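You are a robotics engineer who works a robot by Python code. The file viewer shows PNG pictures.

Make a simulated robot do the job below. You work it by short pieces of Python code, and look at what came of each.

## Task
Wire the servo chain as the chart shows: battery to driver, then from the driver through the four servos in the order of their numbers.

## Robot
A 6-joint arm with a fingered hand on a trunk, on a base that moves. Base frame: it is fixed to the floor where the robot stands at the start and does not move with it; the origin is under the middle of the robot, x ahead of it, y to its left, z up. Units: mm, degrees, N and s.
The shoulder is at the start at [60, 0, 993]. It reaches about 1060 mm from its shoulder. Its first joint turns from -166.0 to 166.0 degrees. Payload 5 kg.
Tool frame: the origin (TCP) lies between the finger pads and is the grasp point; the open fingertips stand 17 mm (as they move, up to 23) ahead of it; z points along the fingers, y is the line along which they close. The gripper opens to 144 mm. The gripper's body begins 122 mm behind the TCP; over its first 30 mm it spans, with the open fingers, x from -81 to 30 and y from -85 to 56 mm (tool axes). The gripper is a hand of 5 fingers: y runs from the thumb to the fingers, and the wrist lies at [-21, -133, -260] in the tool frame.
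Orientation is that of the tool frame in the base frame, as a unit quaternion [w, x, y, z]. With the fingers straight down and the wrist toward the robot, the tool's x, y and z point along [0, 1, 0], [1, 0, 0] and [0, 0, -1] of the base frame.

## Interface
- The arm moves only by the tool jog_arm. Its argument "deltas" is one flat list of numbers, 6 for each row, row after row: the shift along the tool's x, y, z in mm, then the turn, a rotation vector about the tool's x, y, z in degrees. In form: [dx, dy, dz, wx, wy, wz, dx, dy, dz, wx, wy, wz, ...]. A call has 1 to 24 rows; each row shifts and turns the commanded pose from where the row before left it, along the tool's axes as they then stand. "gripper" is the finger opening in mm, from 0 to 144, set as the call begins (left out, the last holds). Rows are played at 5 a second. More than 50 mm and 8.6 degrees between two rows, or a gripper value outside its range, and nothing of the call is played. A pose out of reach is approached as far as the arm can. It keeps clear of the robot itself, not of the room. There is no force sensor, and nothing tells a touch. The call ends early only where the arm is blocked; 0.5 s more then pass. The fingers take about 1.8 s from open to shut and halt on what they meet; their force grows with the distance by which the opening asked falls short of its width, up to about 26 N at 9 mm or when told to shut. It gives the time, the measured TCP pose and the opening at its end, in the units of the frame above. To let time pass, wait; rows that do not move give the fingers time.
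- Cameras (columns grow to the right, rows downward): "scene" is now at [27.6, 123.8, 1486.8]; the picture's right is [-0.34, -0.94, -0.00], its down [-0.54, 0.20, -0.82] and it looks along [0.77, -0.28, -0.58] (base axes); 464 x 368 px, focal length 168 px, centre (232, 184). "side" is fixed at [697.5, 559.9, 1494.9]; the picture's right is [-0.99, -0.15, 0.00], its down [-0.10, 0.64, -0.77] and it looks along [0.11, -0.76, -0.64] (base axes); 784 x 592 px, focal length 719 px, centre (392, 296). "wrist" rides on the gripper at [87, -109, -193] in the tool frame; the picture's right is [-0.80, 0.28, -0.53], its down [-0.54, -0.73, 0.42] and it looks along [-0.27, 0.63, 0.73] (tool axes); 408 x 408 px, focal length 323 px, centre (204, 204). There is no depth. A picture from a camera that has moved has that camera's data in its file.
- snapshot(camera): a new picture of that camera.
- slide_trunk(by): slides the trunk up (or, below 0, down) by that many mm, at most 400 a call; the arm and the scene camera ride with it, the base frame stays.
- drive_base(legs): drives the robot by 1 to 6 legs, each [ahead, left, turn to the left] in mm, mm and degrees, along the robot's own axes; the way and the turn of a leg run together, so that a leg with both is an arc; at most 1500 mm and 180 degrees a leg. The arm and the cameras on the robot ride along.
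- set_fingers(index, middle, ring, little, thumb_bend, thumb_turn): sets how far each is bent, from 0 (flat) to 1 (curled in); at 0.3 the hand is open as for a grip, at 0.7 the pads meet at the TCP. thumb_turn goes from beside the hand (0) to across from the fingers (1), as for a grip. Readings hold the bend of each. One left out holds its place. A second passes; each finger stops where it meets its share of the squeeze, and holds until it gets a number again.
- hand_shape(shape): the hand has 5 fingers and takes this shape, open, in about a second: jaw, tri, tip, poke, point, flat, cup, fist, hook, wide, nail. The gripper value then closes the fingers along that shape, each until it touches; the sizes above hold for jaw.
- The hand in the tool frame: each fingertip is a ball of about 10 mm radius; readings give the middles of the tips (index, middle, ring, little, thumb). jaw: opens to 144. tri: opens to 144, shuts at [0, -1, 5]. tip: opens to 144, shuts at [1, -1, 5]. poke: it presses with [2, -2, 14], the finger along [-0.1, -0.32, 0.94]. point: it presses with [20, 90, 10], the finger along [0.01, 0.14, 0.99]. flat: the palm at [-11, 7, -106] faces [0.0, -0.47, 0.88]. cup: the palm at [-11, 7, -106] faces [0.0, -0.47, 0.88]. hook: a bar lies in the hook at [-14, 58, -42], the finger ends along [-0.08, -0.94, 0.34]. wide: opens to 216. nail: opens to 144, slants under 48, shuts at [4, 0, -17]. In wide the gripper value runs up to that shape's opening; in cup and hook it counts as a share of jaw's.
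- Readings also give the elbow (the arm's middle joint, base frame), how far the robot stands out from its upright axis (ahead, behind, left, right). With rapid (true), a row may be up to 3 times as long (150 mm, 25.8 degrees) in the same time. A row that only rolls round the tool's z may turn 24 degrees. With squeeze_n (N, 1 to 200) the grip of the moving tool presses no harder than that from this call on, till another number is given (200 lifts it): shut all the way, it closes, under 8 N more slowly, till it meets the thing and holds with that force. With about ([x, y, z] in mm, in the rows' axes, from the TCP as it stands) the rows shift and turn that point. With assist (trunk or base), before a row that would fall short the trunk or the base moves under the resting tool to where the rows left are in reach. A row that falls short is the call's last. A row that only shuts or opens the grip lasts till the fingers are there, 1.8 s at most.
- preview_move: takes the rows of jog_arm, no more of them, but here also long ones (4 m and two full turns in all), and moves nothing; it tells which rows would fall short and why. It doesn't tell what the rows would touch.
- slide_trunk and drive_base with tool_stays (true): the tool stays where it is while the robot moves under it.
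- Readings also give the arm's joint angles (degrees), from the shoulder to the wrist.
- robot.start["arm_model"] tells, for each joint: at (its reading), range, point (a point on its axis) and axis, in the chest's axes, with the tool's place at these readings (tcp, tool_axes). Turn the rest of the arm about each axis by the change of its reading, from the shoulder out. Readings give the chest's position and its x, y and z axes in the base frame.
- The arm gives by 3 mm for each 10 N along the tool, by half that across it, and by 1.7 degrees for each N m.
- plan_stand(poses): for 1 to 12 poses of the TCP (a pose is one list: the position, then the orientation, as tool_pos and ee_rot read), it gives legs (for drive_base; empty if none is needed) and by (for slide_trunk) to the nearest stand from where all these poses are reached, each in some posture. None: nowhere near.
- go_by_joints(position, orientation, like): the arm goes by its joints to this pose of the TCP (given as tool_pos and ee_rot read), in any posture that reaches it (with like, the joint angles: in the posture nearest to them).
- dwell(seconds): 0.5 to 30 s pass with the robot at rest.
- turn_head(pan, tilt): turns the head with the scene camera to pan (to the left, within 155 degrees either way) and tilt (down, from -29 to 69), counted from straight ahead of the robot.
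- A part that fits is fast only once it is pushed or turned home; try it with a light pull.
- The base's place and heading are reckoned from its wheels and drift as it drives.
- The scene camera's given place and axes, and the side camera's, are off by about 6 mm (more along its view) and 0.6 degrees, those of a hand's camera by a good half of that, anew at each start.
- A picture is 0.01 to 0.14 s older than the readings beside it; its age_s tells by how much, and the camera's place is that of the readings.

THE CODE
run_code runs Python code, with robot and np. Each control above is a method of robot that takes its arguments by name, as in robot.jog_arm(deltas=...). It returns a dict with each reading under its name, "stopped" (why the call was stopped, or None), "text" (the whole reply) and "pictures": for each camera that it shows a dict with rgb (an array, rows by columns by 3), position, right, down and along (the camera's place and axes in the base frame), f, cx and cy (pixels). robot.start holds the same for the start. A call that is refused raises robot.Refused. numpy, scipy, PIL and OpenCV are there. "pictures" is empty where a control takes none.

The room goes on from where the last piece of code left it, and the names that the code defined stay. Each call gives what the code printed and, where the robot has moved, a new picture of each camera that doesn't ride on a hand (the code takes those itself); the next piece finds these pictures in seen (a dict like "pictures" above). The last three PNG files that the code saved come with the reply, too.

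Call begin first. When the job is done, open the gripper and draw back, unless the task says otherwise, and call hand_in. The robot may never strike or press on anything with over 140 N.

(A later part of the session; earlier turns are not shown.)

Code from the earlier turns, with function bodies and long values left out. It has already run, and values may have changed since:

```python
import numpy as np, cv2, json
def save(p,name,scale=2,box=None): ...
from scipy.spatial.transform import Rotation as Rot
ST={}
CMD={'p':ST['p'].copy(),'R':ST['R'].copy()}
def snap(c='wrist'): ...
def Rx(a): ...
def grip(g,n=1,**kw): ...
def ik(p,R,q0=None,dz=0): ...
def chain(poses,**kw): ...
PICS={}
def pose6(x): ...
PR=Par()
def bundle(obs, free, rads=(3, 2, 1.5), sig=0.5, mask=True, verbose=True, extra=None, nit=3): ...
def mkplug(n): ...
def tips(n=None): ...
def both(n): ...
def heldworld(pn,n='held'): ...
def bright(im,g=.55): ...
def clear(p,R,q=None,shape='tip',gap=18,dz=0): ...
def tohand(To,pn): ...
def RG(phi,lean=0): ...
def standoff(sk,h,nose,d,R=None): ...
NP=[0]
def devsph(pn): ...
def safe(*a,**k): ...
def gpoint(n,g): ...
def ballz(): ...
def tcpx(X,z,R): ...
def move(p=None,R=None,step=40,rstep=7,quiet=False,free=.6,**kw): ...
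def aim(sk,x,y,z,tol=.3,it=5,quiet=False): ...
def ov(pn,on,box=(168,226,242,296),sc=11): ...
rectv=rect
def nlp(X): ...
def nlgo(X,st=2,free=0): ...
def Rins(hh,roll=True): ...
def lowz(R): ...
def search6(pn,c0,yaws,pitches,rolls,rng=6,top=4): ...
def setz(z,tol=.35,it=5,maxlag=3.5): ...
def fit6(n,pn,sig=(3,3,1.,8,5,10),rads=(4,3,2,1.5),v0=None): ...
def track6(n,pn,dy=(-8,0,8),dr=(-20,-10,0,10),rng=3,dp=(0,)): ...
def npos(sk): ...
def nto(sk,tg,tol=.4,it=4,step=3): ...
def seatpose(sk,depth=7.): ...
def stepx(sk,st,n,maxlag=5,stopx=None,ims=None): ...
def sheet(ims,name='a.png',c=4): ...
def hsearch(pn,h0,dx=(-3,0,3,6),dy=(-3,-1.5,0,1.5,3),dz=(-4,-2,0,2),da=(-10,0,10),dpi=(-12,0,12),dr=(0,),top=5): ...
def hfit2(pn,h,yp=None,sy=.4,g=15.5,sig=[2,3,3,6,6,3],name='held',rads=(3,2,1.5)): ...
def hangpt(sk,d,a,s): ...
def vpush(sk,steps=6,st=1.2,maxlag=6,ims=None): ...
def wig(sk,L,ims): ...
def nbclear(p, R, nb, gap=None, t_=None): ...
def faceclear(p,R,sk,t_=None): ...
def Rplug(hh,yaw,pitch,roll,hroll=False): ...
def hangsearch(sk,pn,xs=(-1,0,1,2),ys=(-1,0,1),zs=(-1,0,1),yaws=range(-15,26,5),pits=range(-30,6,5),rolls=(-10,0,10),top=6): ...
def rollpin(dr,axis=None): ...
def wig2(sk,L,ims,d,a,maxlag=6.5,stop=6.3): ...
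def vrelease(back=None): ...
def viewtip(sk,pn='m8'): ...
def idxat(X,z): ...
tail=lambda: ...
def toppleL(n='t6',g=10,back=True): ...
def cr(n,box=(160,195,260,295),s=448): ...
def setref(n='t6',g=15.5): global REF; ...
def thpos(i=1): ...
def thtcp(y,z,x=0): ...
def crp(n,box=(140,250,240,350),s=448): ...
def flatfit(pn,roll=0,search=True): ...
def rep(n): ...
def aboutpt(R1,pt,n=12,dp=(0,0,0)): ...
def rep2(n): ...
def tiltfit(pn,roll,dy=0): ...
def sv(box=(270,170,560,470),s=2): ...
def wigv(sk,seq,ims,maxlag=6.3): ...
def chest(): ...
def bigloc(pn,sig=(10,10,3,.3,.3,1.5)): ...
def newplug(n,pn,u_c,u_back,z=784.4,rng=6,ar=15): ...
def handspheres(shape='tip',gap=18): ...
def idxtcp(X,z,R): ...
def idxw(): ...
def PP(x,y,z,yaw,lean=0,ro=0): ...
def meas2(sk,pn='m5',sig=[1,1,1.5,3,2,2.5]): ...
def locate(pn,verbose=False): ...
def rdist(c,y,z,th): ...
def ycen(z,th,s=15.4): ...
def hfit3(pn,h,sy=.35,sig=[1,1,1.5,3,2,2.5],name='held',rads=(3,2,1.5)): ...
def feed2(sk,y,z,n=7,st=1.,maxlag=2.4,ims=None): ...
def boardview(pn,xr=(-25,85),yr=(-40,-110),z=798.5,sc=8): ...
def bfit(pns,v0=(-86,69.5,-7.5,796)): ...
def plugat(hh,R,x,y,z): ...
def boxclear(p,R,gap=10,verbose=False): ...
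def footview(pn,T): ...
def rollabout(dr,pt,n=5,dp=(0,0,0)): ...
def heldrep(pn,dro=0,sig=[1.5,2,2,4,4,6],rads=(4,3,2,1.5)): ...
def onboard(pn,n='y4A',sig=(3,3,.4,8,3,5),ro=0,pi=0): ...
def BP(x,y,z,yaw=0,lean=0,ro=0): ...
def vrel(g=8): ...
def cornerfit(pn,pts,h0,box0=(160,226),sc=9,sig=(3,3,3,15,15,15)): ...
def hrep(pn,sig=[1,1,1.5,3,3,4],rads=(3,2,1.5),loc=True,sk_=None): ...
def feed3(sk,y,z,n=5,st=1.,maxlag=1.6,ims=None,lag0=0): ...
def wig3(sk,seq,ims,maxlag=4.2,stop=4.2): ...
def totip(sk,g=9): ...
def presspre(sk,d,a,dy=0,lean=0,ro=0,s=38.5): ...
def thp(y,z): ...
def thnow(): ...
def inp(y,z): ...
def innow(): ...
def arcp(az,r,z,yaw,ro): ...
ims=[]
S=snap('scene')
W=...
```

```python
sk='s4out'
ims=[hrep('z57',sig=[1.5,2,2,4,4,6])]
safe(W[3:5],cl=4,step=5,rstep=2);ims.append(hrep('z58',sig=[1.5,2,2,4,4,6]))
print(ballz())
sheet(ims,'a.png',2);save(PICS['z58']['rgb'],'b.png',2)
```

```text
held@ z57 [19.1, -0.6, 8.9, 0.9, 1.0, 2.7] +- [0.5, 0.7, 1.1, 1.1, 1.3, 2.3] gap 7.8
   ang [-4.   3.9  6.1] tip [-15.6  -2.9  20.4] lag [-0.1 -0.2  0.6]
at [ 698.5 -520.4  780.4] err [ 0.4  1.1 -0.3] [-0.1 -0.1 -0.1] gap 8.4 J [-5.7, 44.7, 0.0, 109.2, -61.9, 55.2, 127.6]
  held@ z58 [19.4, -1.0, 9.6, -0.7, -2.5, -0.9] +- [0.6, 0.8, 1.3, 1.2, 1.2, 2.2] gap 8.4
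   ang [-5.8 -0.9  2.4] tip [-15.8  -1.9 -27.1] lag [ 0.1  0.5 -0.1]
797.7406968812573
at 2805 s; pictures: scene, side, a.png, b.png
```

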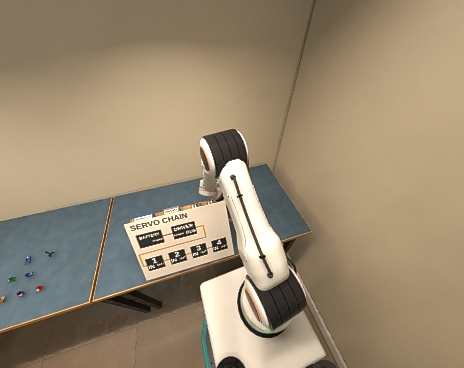

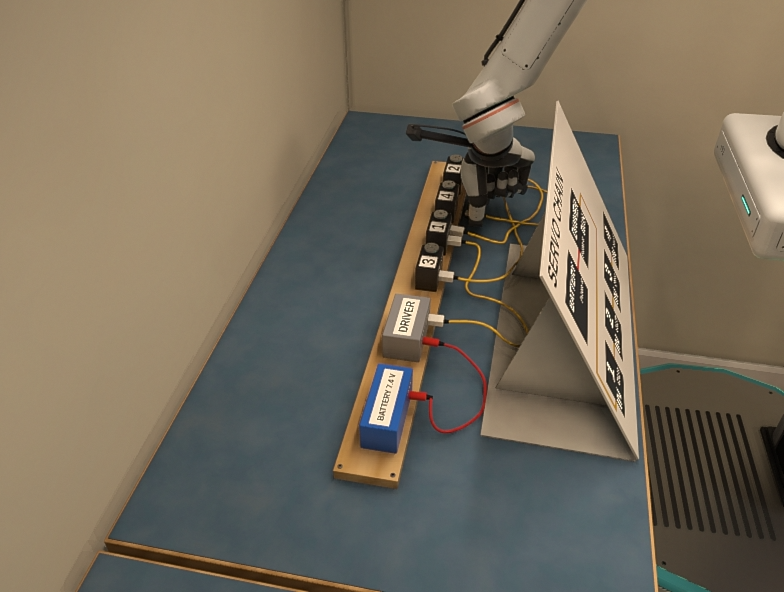

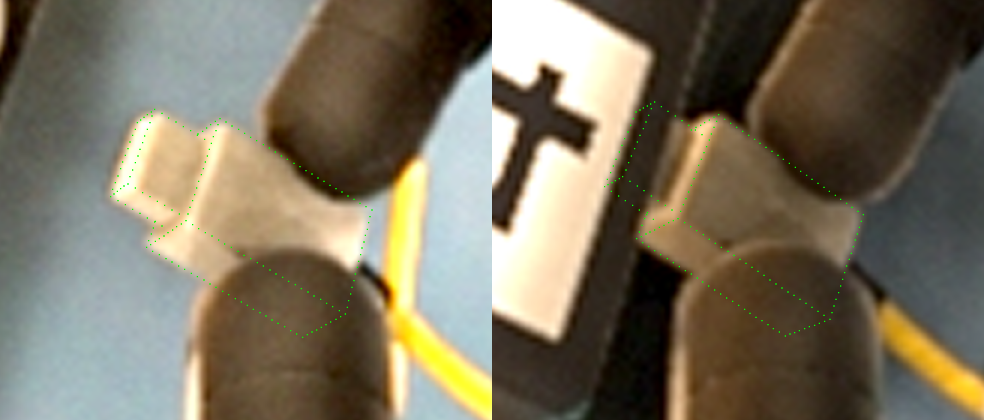

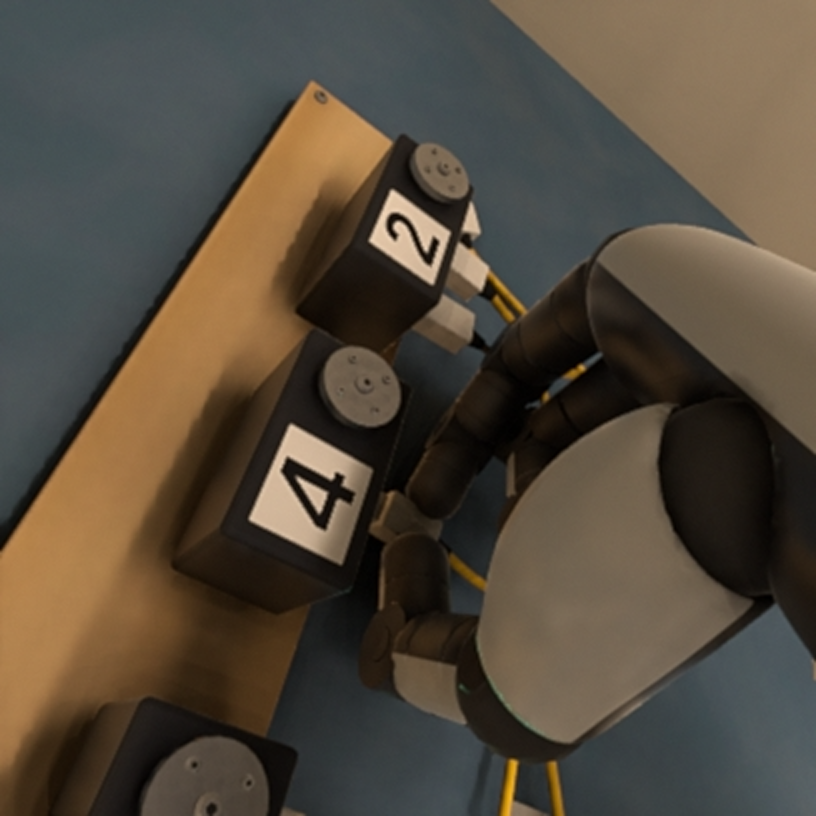

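```python
p,R=PP(698,-513,797,-8,1.5,3);safe([(p,R)],cl=4,step=4)
print(clear(*PP(698,-513,791,-8,1.5,3),np.array(ST['r']['joint angles']),'nail',10))
setz(792.6,maxlag=2)
grip(14,n=3,squeeze_n=6)
both('z59');locate('z59');devsph('z59')
R_,t_=heldworld('z59');PR.add('y2A',[t_[0],t_[1],784.4,Rot.from_matrix(R_).as_euler('ZYX',degrees=True)[0],0,0],[3,3,1,8,5,8]);mkplug('y2A')
bundle([('z59','y2A')],['y2A'],rads=(4,3,2,1.5),verbose=False);print(np.round(PR.v['y2A'],1),np.round(tohand(pose6(PR.v['y2A']),'z59'),1),ballz(),ST['r']['finger_gap'])
save(ov('z59',['y2A'],(160,226,242,296),9),'a.png',1)
```

```text
at [ 693.8 -513.2  779.5] err [-0.3 -0.7 -0.2] [-0.1 -0.1 -0.1] gap 8.4 J [-6.6, 44.5, 0.0, 110.0, -61.7, 55.1, 128.7]
{'chart': 13, 'dev': 16, 'table': 0, 'wall': 209, 'rwall': 305}
ballz 792.33 cmd-meas [1.5 0.4 1.6]
[ 712.  -514.8  784.9  -14.5    8.     1.7] [19.4 -1.5  8.  -6.7  6.  -1.4] 792.432501250125 11.1
at 2808 s; pictures: scene, side, a.png
```

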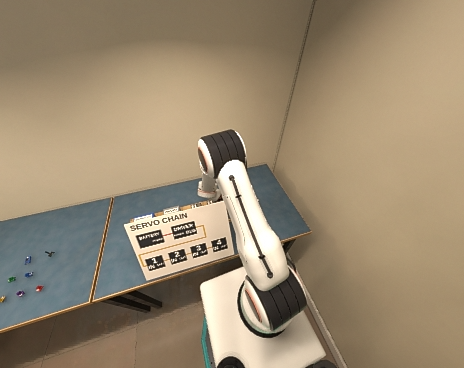

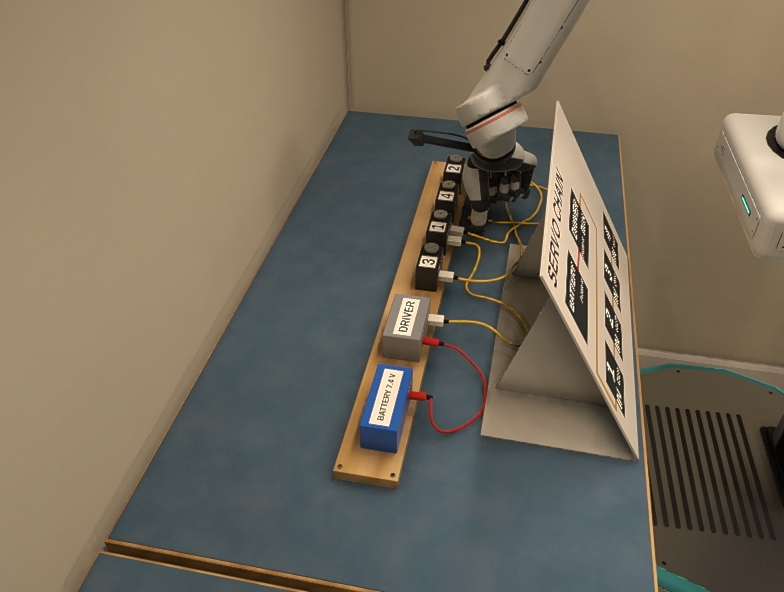

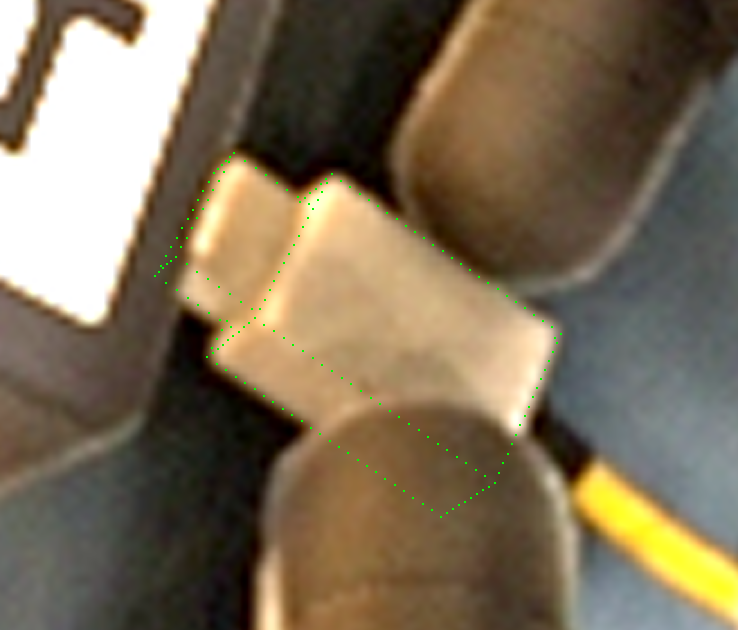

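```python
def refit(pn,n='y2A',sig=[2,2,.7,6,4,5]):
    both(pn);locate(pn);devsph(pn);PR.add(n,PR.v[n].copy(),sig);mkplug(n);bundle([(pn,n)],[n],rads=(4,3,2,1.5),verbose=False)
    h=tohand(pose6(PR.v[n]),pn);print(np.round(PR.v[n],1),'inhand',np.round(h,1),'ballz',round(ballz(),1),'gap',ST['r']['finger_gap']);return cv2.resize(ov(pn,[n],(160,226,242,296),9),(492,420))
move(CMD['p']+[0,0,3],step=1.5,quiet=True,free=0);grip(17,n=2)
ims=[refit('z60')]
def nailpose(n,g,zin,lean,ro,yaw=None):
    v=PR.v[n];R=RG(v[3] if yaw is None else yaw,lean)@Rx(ro);return gpoint(n,g)-R@np.array([3.7,-.3,-zin]),R
p,R=nailpose('y2A',17.5,4.,9,5);print(boxclear(p,R,17),clear(p,R,ik(p,R)[0],'nail',17),np.round(p-CMD['p'],1))
move(p,R,step=1.5,rstep=1.5,quiet=True,free=.4);ims.append(refit('z61'))
sheet(ims,'a.png',2)
```

```text
[ 712.1 -515.   785.2  -19.3    9.2    0.2] inhand [ 19.1  -1.9   5.7 -11.5   7.   -2.6] ballz 797.7 gap 16.5
(np.float64(10.5), [2.0, -62.0, -70.0]) {'chart': 58, 'dev': 2, 'table': 9, 'wall': 171, 'rwall': 308} [-2.1  5.1  5. ]
[ 712.1 -515.2  785.2  -18.6    8.4    4. ] inhand [23.  -2.4  4.   0.8 -1.  -1.1] ballz 799.4 gap 16.6
at 2812 s; pictures: scene, side, a.png
```

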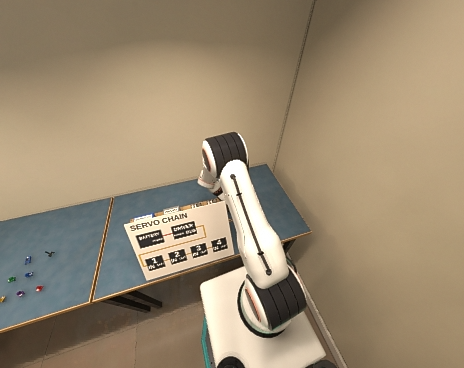

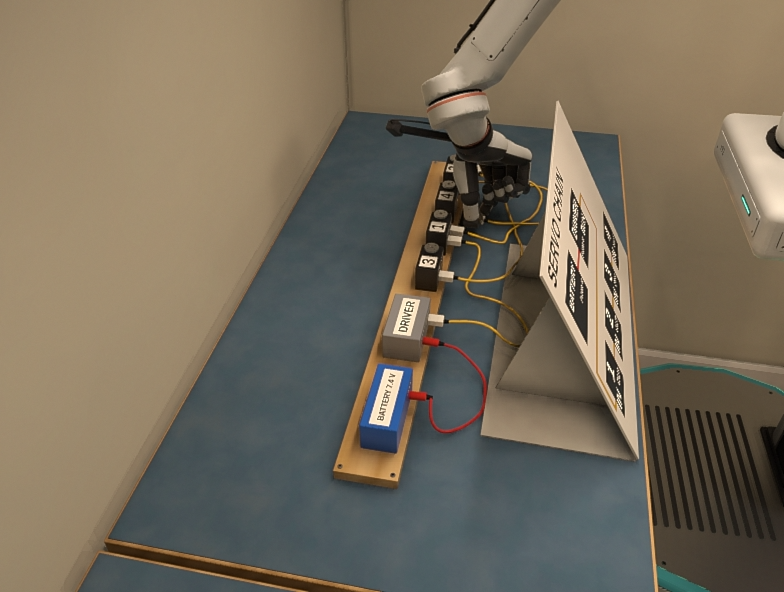

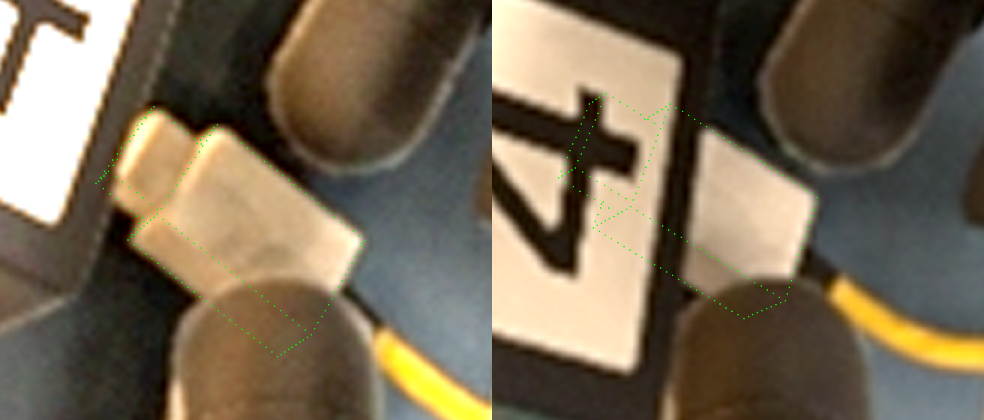

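```python
Rh=CMD['R']@np.diag([1.,-1,-1]);move(CMD['p']+Rh@[2,-2.6,-.2],step=1.5,quiet=True,free=0)
ims=[refit('z62')]
grip(0,n=5,squeeze_n=6);print(ST['r']['finger_gap'],tips().tolist());ims.append(refit('z63'))
PR.v['held']=tohand(pose6(PR.v['y2A']),'z63')
move(CMD['p']+[-5,0,14],step=3,quiet=True,free=0);R=RG(-10,3)@Rx(5);move(tcpx([697,-510],835,R),R,step=4,rstep=1.5,quiet=True)
ims.append(hrep('z64',sig=[1.5,2,2,4,5,6]));sheet(ims,'a.png',3)
```

```text
[ 712.1 -515.1  785.2  -18.5    8.1    4.5] inhand [20.4  0.2  4.5  1.  -1.3 -0.7] ballz 800.0 gap 16.6
7.4 [[5.0, 12.7, -15.9], [3.2, -15.7, -18.0]]
[ 712.6 -513.7  785.1  -15.5    8.7    4.5] inhand [20.5  1.8  4.4  3.9 -0.5 -1.2] ballz 800.0 gap 7.4
  held@ z64 [19.9, 1.4, 3.6, 4.6, 1.6, -0.4] +- [0.4, 0.7, 1.2, 1.0, 1.6, 1.4] gap 7.4
   ang [-2.1  4.2  5.1] tip [-20.1  12.2   2.9] lag [ 0.5  0.6 -0. ]
at 2818 s; pictures: scene, side, a.png
```

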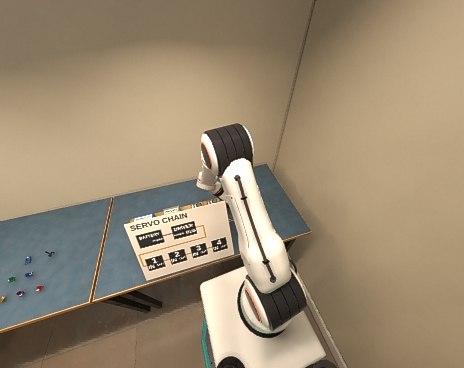

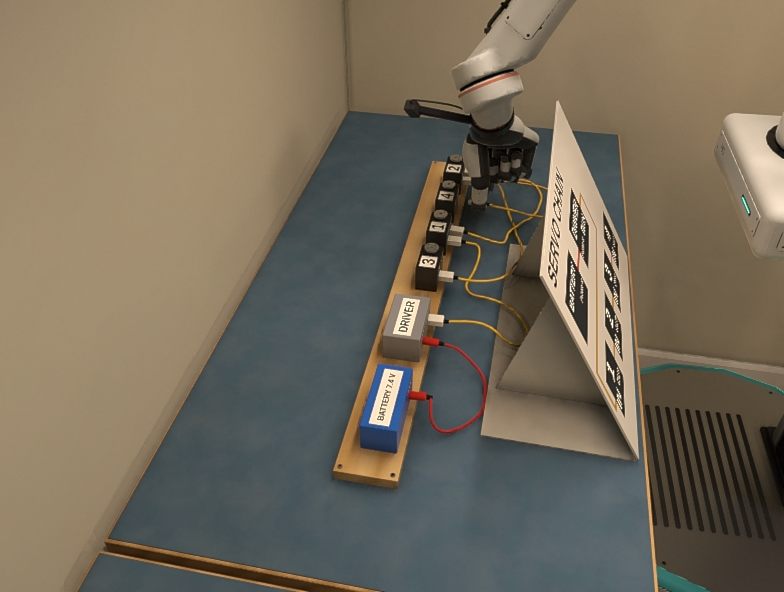

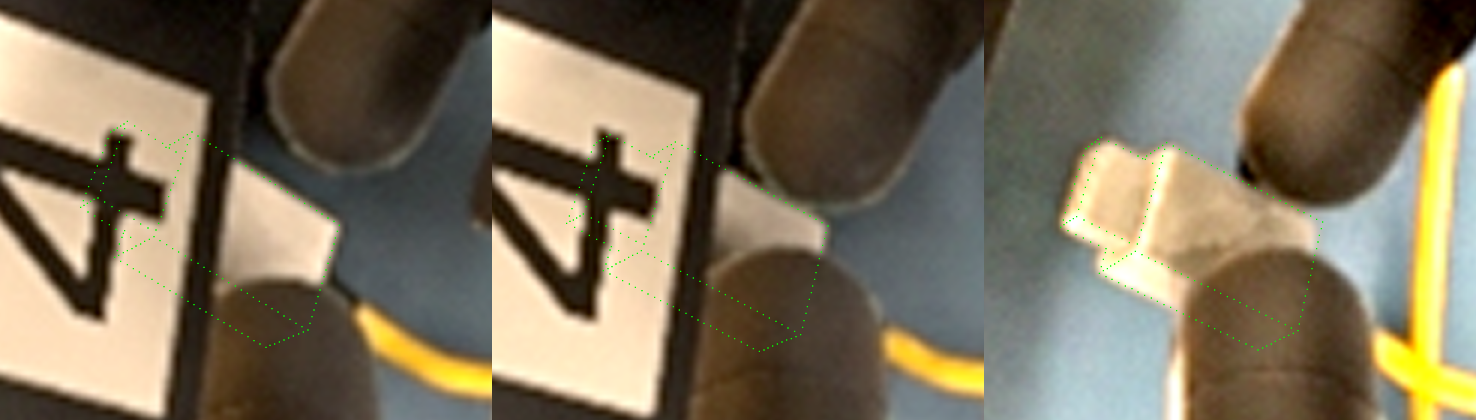

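```python
sk='s3out';grip(0,n=2,squeeze_n=8)
W=[PP(700,-490,853,-8,5,4),PP(706,-420,855,-8,6,4),PP(712,-340,853,-8,4,4)]
for (p,R),(m,q) in zip(W,chain(W)): print('  ',np.round(p),{k:m[k] for k in ('chart','table','wall','rwall','dev','jump','err','j6')},np.round(q))
safe(W[:2],cl=5,step=5,rstep=1.5);ims=[hrep('z65')]
safe(W[2:],cl=5,step=5,rstep=1.5);ims.append(hrep('z66'));sheet(ims,'a.png',2);save(PICS['z66']['rgb'],'b.png',2)
```

```text
[ 695. -489.  836.] {'chart': 38, 'table': 52, 'wall': 197, 'rwall': 318, 'dev': 26, 'jump': 3, 'err': np.float64(0.0), 'j6': 61} [ -8.  39.   0. 108. -55.  64. 116.]
   [ 701. -419.  838.] {'chart': 36, 'table': 62, 'wall': 192, 'rwall': 351, 'dev': 27, 'jump': 2, 'err': np.float64(0.0), 'j6': 66} [-16.  41.   0. 103. -52.  70. 115.]
   [ 707. -339.  836.] {'chart': 17, 'table': 62, 'wall': 193, 'rwall': 418, 'dev': 24, 'jump': 2, 'err': np.float64(0.0), 'j6': 71} [-24.  44.   0.  98. -50.  74. 119.]
at [ 700.7 -419.3  839.3] err [-0.1 -0.3  1.3] [-0.1  0.1  0.3] gap 6.4 J [-15.6, 40.4, 0.0, 103.8, -52.1, 70.1, 114.7]
  held@ z65 [20.4, 0.9, 3.5, 1.8, 1.5, -0.5] +- [0.4, 0.5, 0.9, 1.0, 1.4, 1.6] gap 6.4
   ang [-2.4  7.5  4. ] tip [-17.6 -88.2  22.4] lag [-0.  -0.1  0.5]
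at [ 707.5 -338.9  837.8] err [0.1 0.2 1.9] [-0.  -0.  -0.2] gap 6.4 J [-23.8, 43.5, 0.0, 98.3, -49.9, 74.6, 118.7]
  held@ z66 [20.3, 0.7, 2.9, 3.4, 0.8, -0.5] +- [0.4, 0.5, 0.9, 1.0, 1.4, 1.4] gap 6.4
   ang [-1.4  4.5  3.8] tip [-16.1  -7.4  20.3] lag [0.  0.1 0.8]
at 2827 s; pictures: scene, side, a.png, b.png
```

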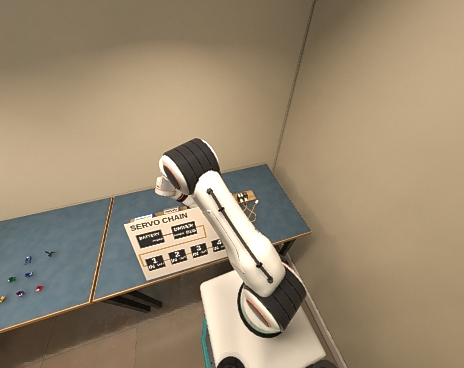

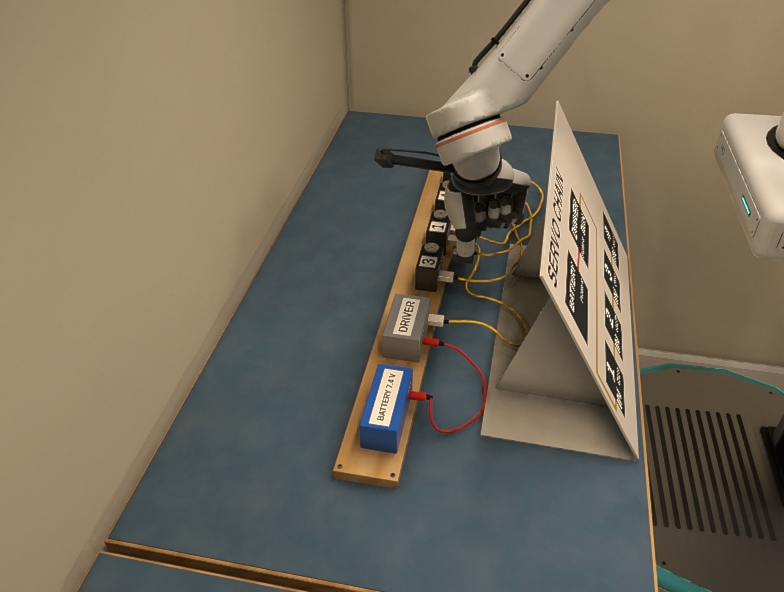

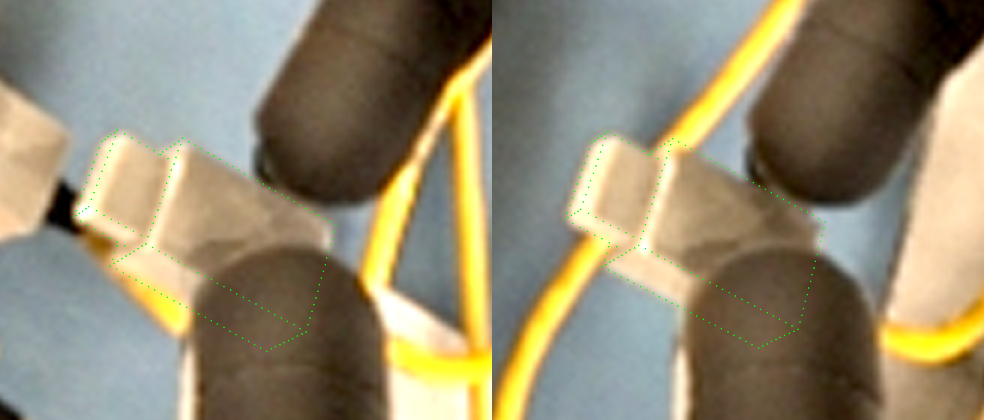

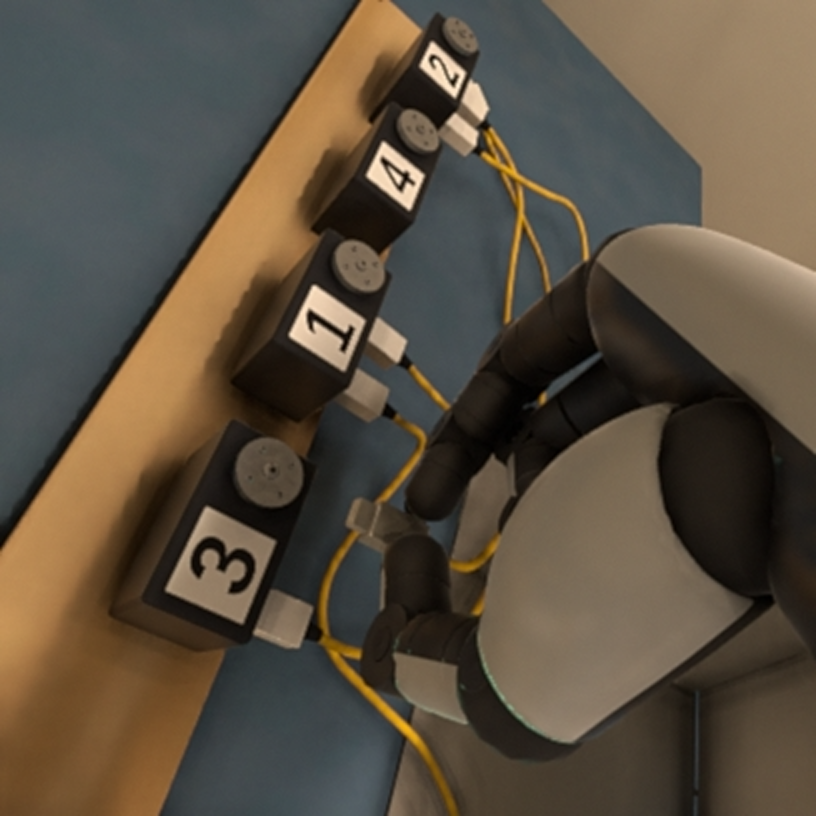

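```python
import inspect
hh=PR.v['held'].copy()
for ro in (3,3.5,4,5):
  for pit in (0,1,2):
    Ri=Rplug(hh,0,pit,ro,hroll=True)
    out=[]
    for d in (12,3,-4):
        ps=standoff(sk,hh,7,d,Ri); out.append((clear(ps,Ri,None,'nail',6.4)['chart'],nbclear(ps,Ri,'s3in')))
    print(ro,pit,out)
```

```text
3 0 [(10, np.float64(8.0)), (18, np.float64(3.4)), (24, np.float64(2.7))]
3 1 [(11, np.float64(8.1)), (19, np.float64(3.6)), (26, np.float64(3.1))]
3 2 [(12, np.float64(8.2)), (21, np.float64(3.8)), (27, np.float64(3.4))]
3.5 0 [(9, np.float64(8.2)), (18, np.float64(3.5)), (24, np.float64(2.9))]
3.5 1 [(11, np.float64(8.3)), (19, np.float64(3.8)), (26, np.float64(3.3))]
3.5 2 [(12, np.float64(8.3)), (21, np.float64(4.0)), (27, np.float64(3.6))]
4 0 [(9, np.float64(8.3)), (17, np.float64(3.7)), (24, np.float64(3.1))]
4 1 [(11, np.float64(8.4)), (19, np.float64(4.0)), (26, np.float64(3.5))]
4 2 [(12, np.float64(8.5)), (21, np.float64(4.2)), (27, np.float64(3.8))]
5 0 [(9, np.float64(8.6)), (17, np.float64(4.1)), (24, np.float64(3.5))]
5 1 [(10, np.float64(8.7)), (19, np.float64(4.3)), (25, np.float64(3.8))]
5 2 [(12, np.float64(8.8)), (20, np.float64(4.6)), (27, np.float64(4.2))]
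at 2827 s; pictures: none, as the robot has not moved
```

```python
Ri=Rplug(hh,0,1,3,hroll=True);ps=standoff(sk,hh,7,10,Ri)
print(np.round(ps-CMD['p'],1),clear(ps,Ri,None,'nail',6.4))
safe([(ps+[0,0,8],Ri),(ps,Ri)],cl=4,step=5,rstep=2)
im=hrep('n1');save(im,'a.png',1)
save(PICS['n1']['rgb'],'b.png',2)
```

```text
[  5.6   9.  -22.4] {'chart': 13, 'dev': 18, 'table': 41, 'wall': 207, 'rwall': 488}
at [ 712.7 -331.4  814.4] err [-0.4 -1.4 -0.2] [ 0.1 -0.4 -0. ] gap 6.4 J [-25.5, 45.4, 0.0, 99.3, -52.0, 69.5, 125.9]
  held@ n1 [20.2, 0.7, 2.8, 3.7, 0.7, -1.4] +- [0.4, 0.5, 0.9, 1.0, 1.5, 1.7] gap 6.4
   ang [0.4 0.7 2.4] tip [-10.3   1.7   0.1] lag [-0.1 -0.6 -0.1]
at 2830 s; pictures: scene, side, a.png, b.png
```

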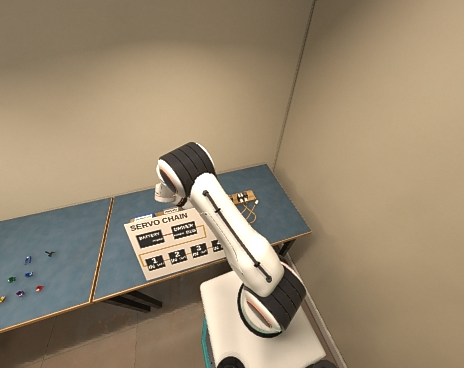

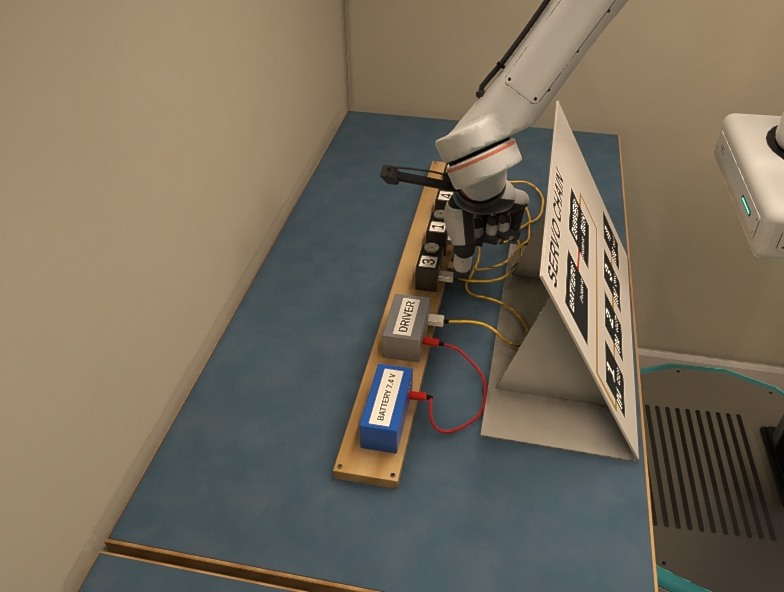

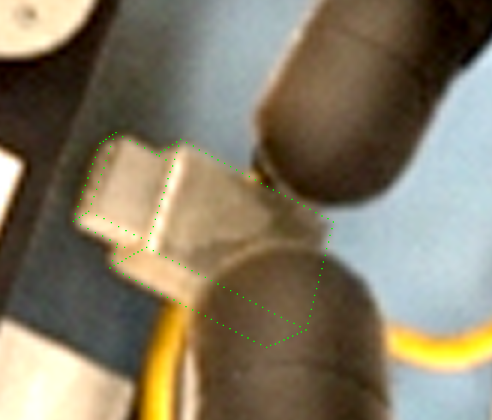

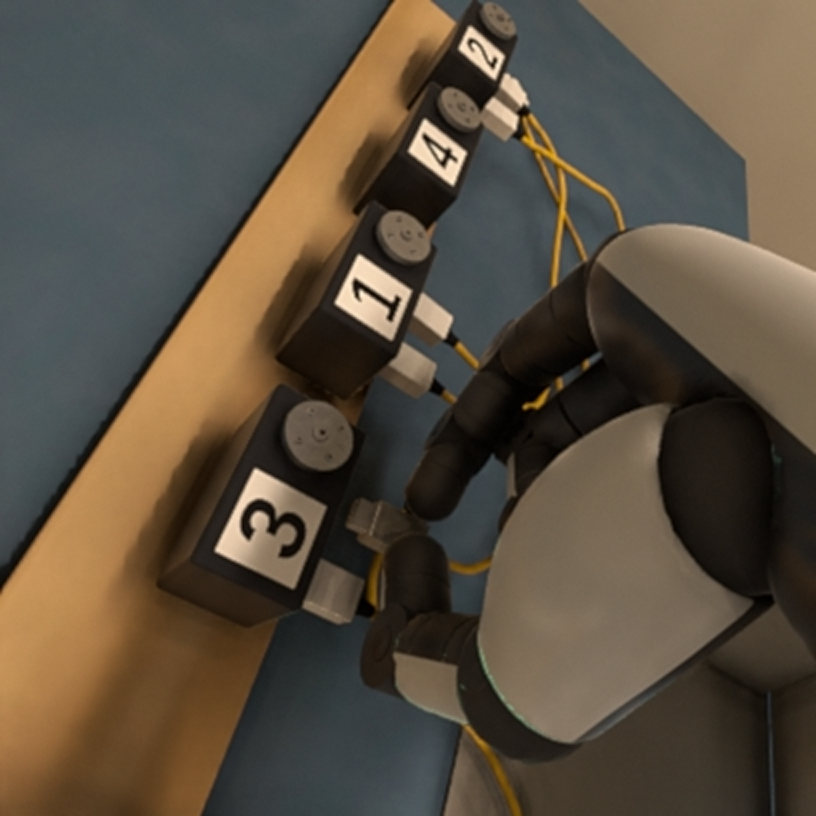

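```python
aim(sk,-7,0,.3);im1=hrep('n2');aim(sk,-3.5,0,.3);aim(sk,-1.8,0,.3,tol=.25);im2=hrep('n3');sheet([im1,im2],'a.png',2)
```

```text
aim [-7.4 -0.   0.2] tries 1 lag [ 0.   0.7 -1.1]
  held@ n2 [20.3, 0.6, 2.6, 4.2, -0.1, -0.0] +- [0.4, 0.5, 0.9, 1.0, 1.4, 1.3] gap 6.4
   ang [ 0.7 -0.2  3.7] tip [-7.3 -0.1  0.2] lag [ 0.   0.7 -1.1]
aim [-3.7  0.9 -0.3] tries 5 lag [ 0.8  0.5 -0.2]
aim [-1.5  0.1  0.5] tries 1 lag [1.9 0.9 0.7]
  held@ n3 [20.3, 0.6, 2.4, 4.8, -0.1, -0.6] +- [0.5, 0.6, 1.0, 1.6, 2.0, 1.6] gap 6.4
   ang [ 1.3 -0.2  3.2] tip [-1.5  0.2  0.2] lag [1.9 0.9 0.7]
at 2833 s; pictures: scene, side, a.png
```

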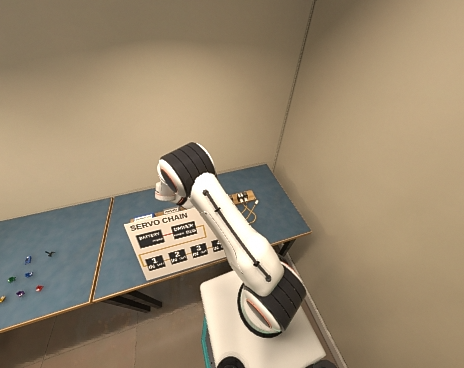

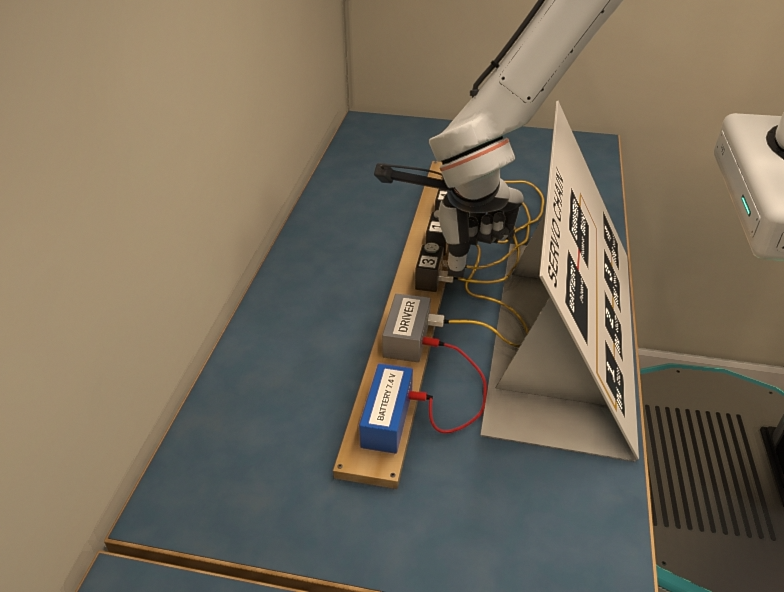

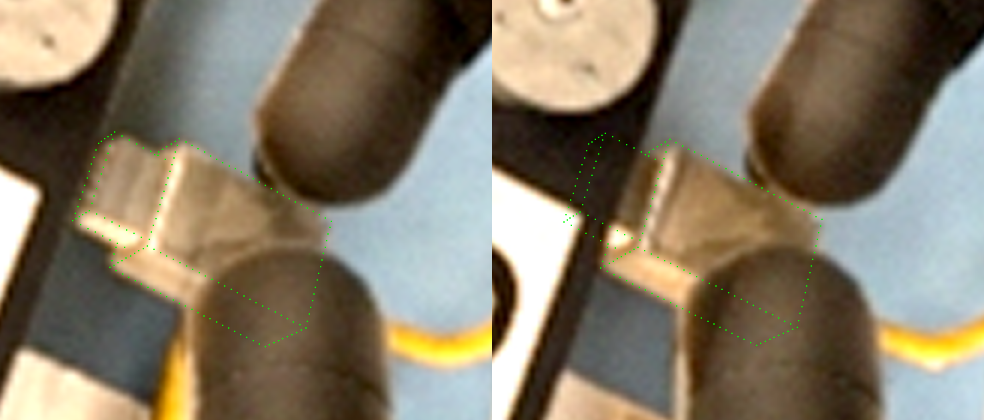

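```python
ims=[];feed3(sk,0,.3,n=7,st=1.,maxlag=1.6,ims=ims,lag0=0);sheet(ims,'a.png',4)
```

```text
k604 pinch [-24.8   0.4  15.3] tip [-1.   0.1  0.3] lag [1.4 0.8 0.7] gap 6.4
k605 pinch [-24.2   0.2  15.2] tip [-0.4 -0.   0.2] lag [ 0.8  2.1 -0.5] gap 6.4
k606 pinch [-22.9  -0.4  15.1] tip [ 0.8 -0.6  0. ] lag [-0.1  0.1 -0.7] gap 6.4
k607 pinch [-22.2   0.3  16.1] tip [ 1.5 -0.   1.1] lag [0.6 0.1 0.6] gap 6.4
k608 pinch [-21.   -0.2  16.2] tip [ 2.8 -0.4  1.1] lag [1.2 0.3 0.4] gap 6.3
k609 pinch [-19.8   0.1  15.4] tip [ 4.  -0.2  0.4] lag [1.5 0.8 0.1] gap 5.6
k610 pinch [-19.7   0.7  15.4] tip [4.  0.4 0.3] lag [-0.8  0.8 -0.2] gap 5.5
at 2838 s; pictures: scene, side, a.png
```

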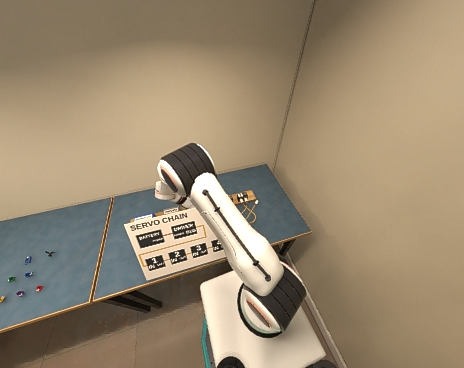

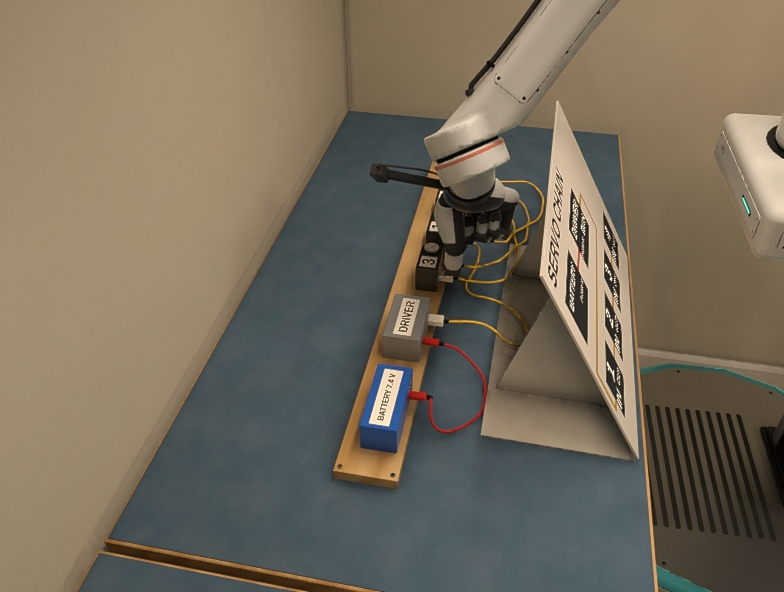

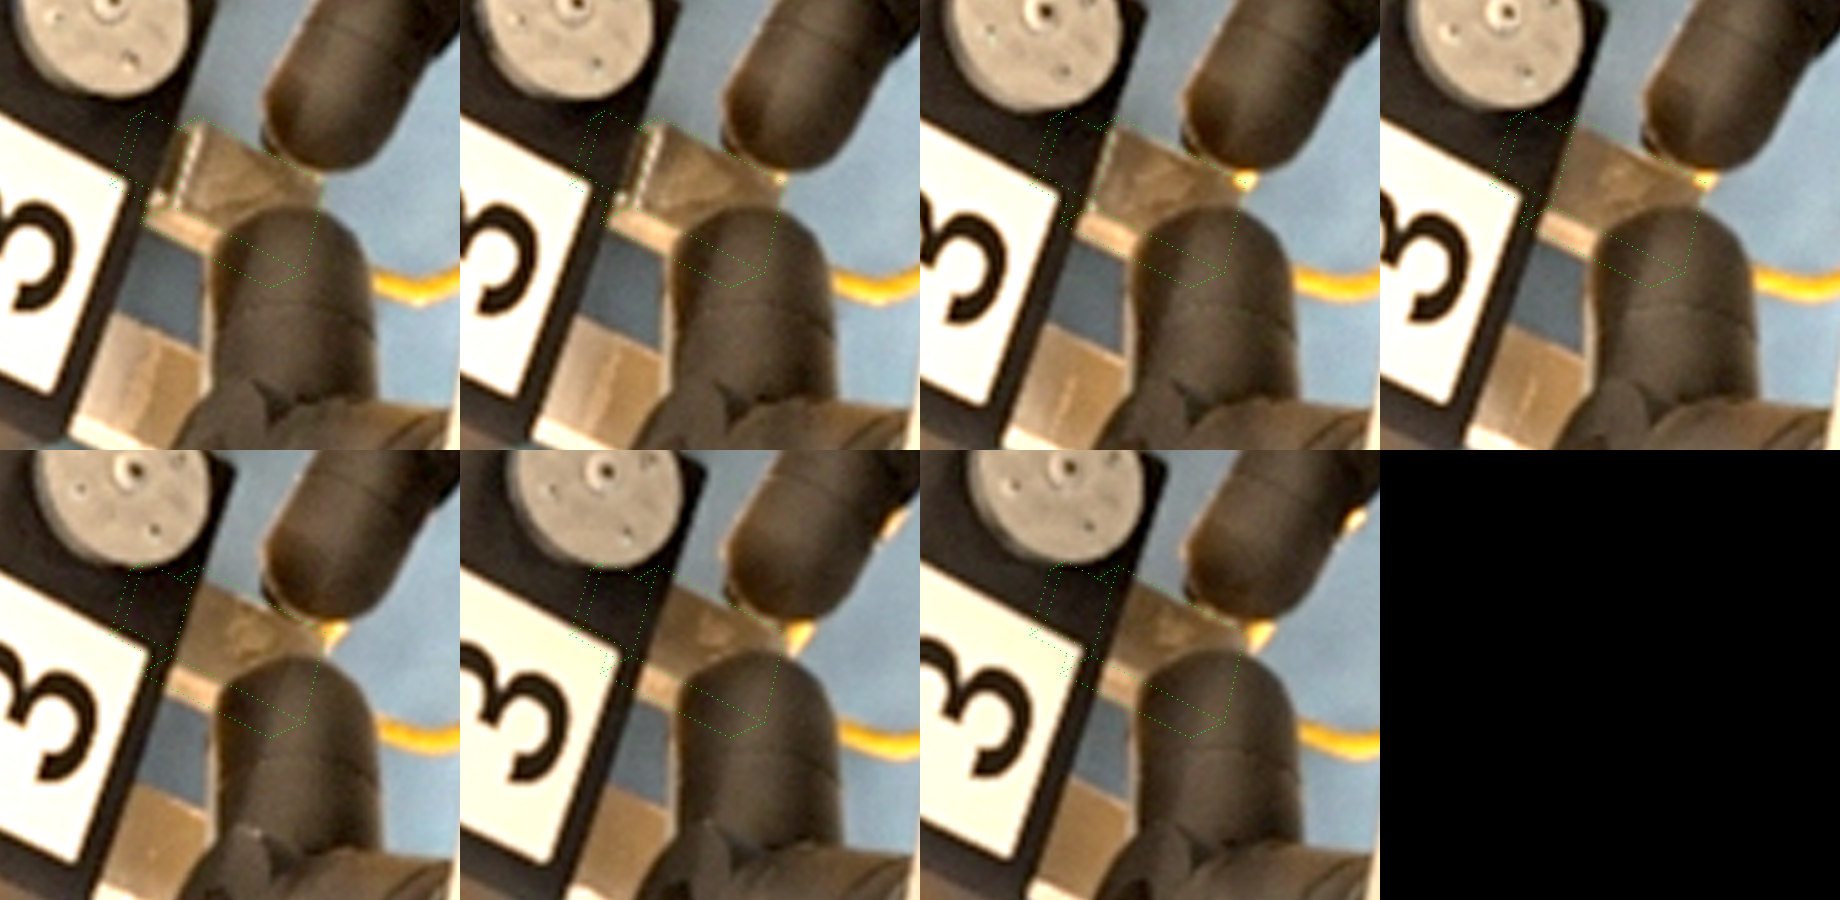

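```python
sheet([rectv(n,sk) for n in ('k604','k605','k606','k607','k608','k609','k610')],'a.png',4)
im=hrep('n4',sig=[1.5,1,1.5,3,4,4]);save(im,'b.png',1)
sheet([cv2.resize(crp(n,(190,226,250,296)) if False else PICS[n]['rgb'][226:296,175:250],(750,700),interpolation=cv2.INTER_CUBIC) for n in ('k604','n4')],'c.png',2)
```

```text
held@ n4 [19.3, 0.7, 2.8, 4.0, 0.8, 2.3] +- [0.8, 0.7, 1.1, 2.6, 3.6, 3.0] gap 5.5
   ang [0.6 0.9 6. ] tip [3.1 0.5 0.6] lag [-0.8  0.8 -0.2]
at 2838 s; pictures: a.png, b.png, c.png
```

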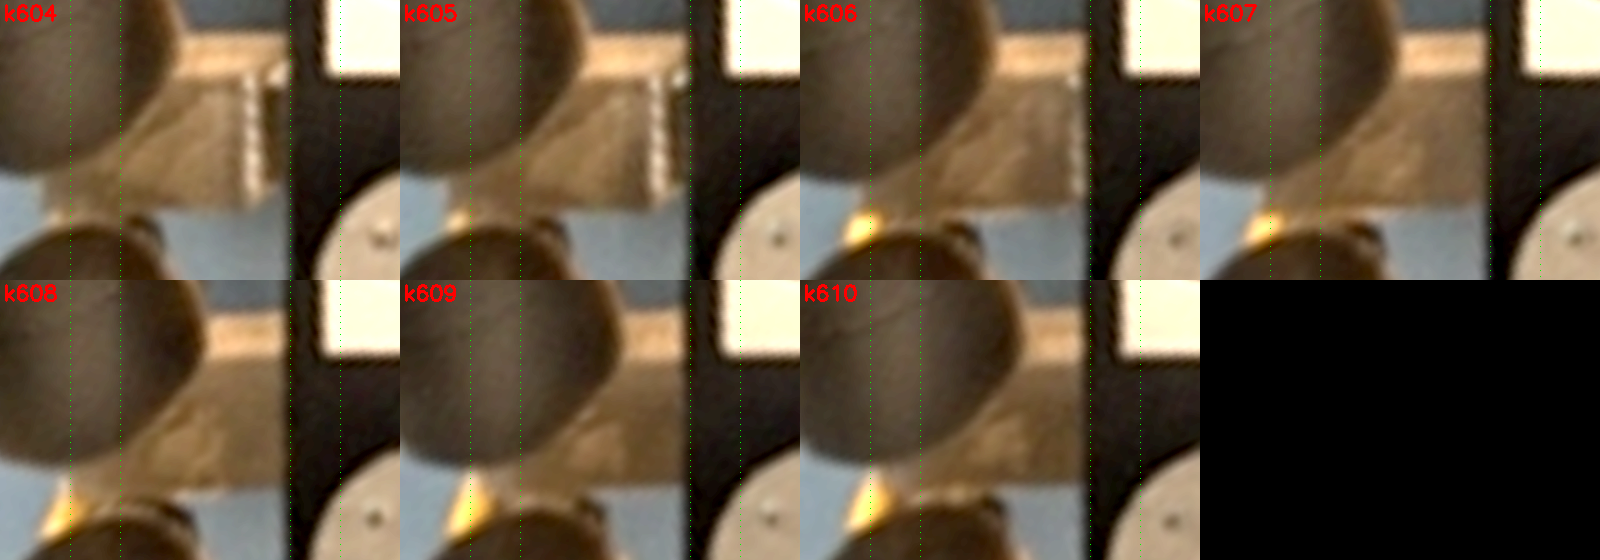

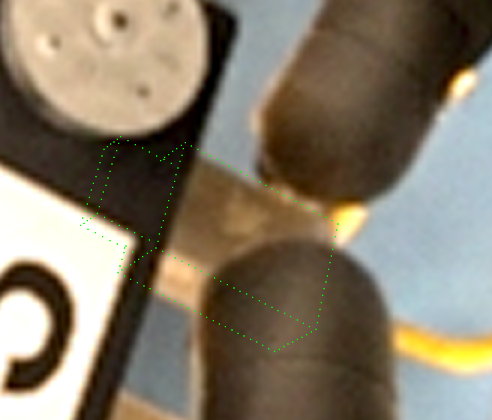

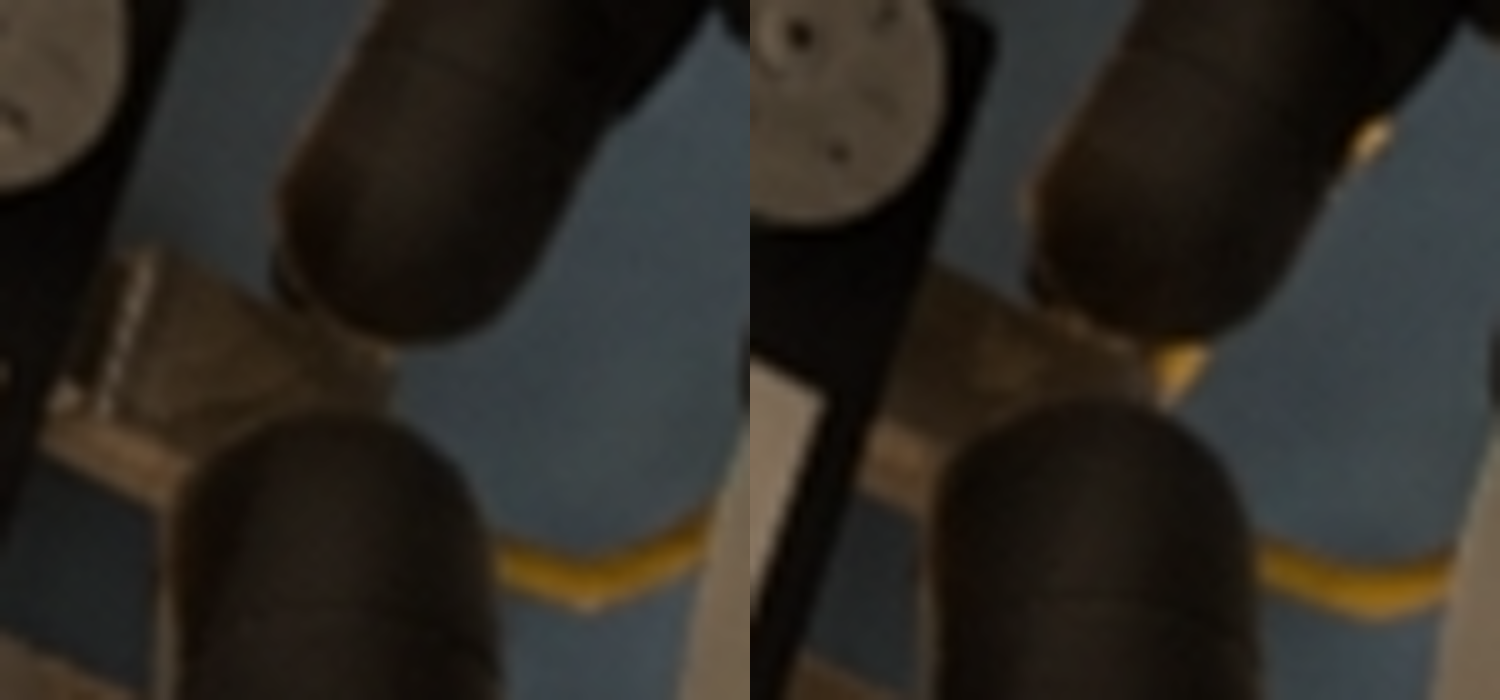

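```python
grip(0,n=2,squeeze_n=14);print(ST['r']['finger_gap'])
ims=[];k0=NP[0];wig3(sk,[[1,0,0],[1,-.4,0],[1,.4,0]],ims,stop=5.5)
sheet([rectv('k%d'%i,sk) for i in range(k0+1,NP[0]+1)],'a.png',4);sheet(ims,'b.png',4)
```

```text
5.5
k611 [1, 0, 0] pinch [-18.4   0.5  15.5] tip [4.1 0.4 0.8] ang [2.1 1.9 5.9] lag [ 1.   0.6 -0.9] gap 5.1 h [19.1  0.6  2.9  5.4  2.   2.2]
k612 [1, -0.4, 0] pinch [-18.1   0.3  15.6] tip [4.  0.3 0.8] ang [2.2 2.6 5.6] lag [ 0.3  0.9 -0.8] gap 5.0 h [18.7  0.7  3.   5.5  2.7  1.9]
k613 [1, 0.4, 0] pinch [-16.2   0.5  15.9] tip [5.9 0.6 1.1] ang [2.3 2.5 5.6] lag [1.4 1.  0.7] gap 4.9 h [18.7  0.7  3.   5.5  2.7  1.9]
at 2840 s; pictures: scene, side, a.png, b.png
```

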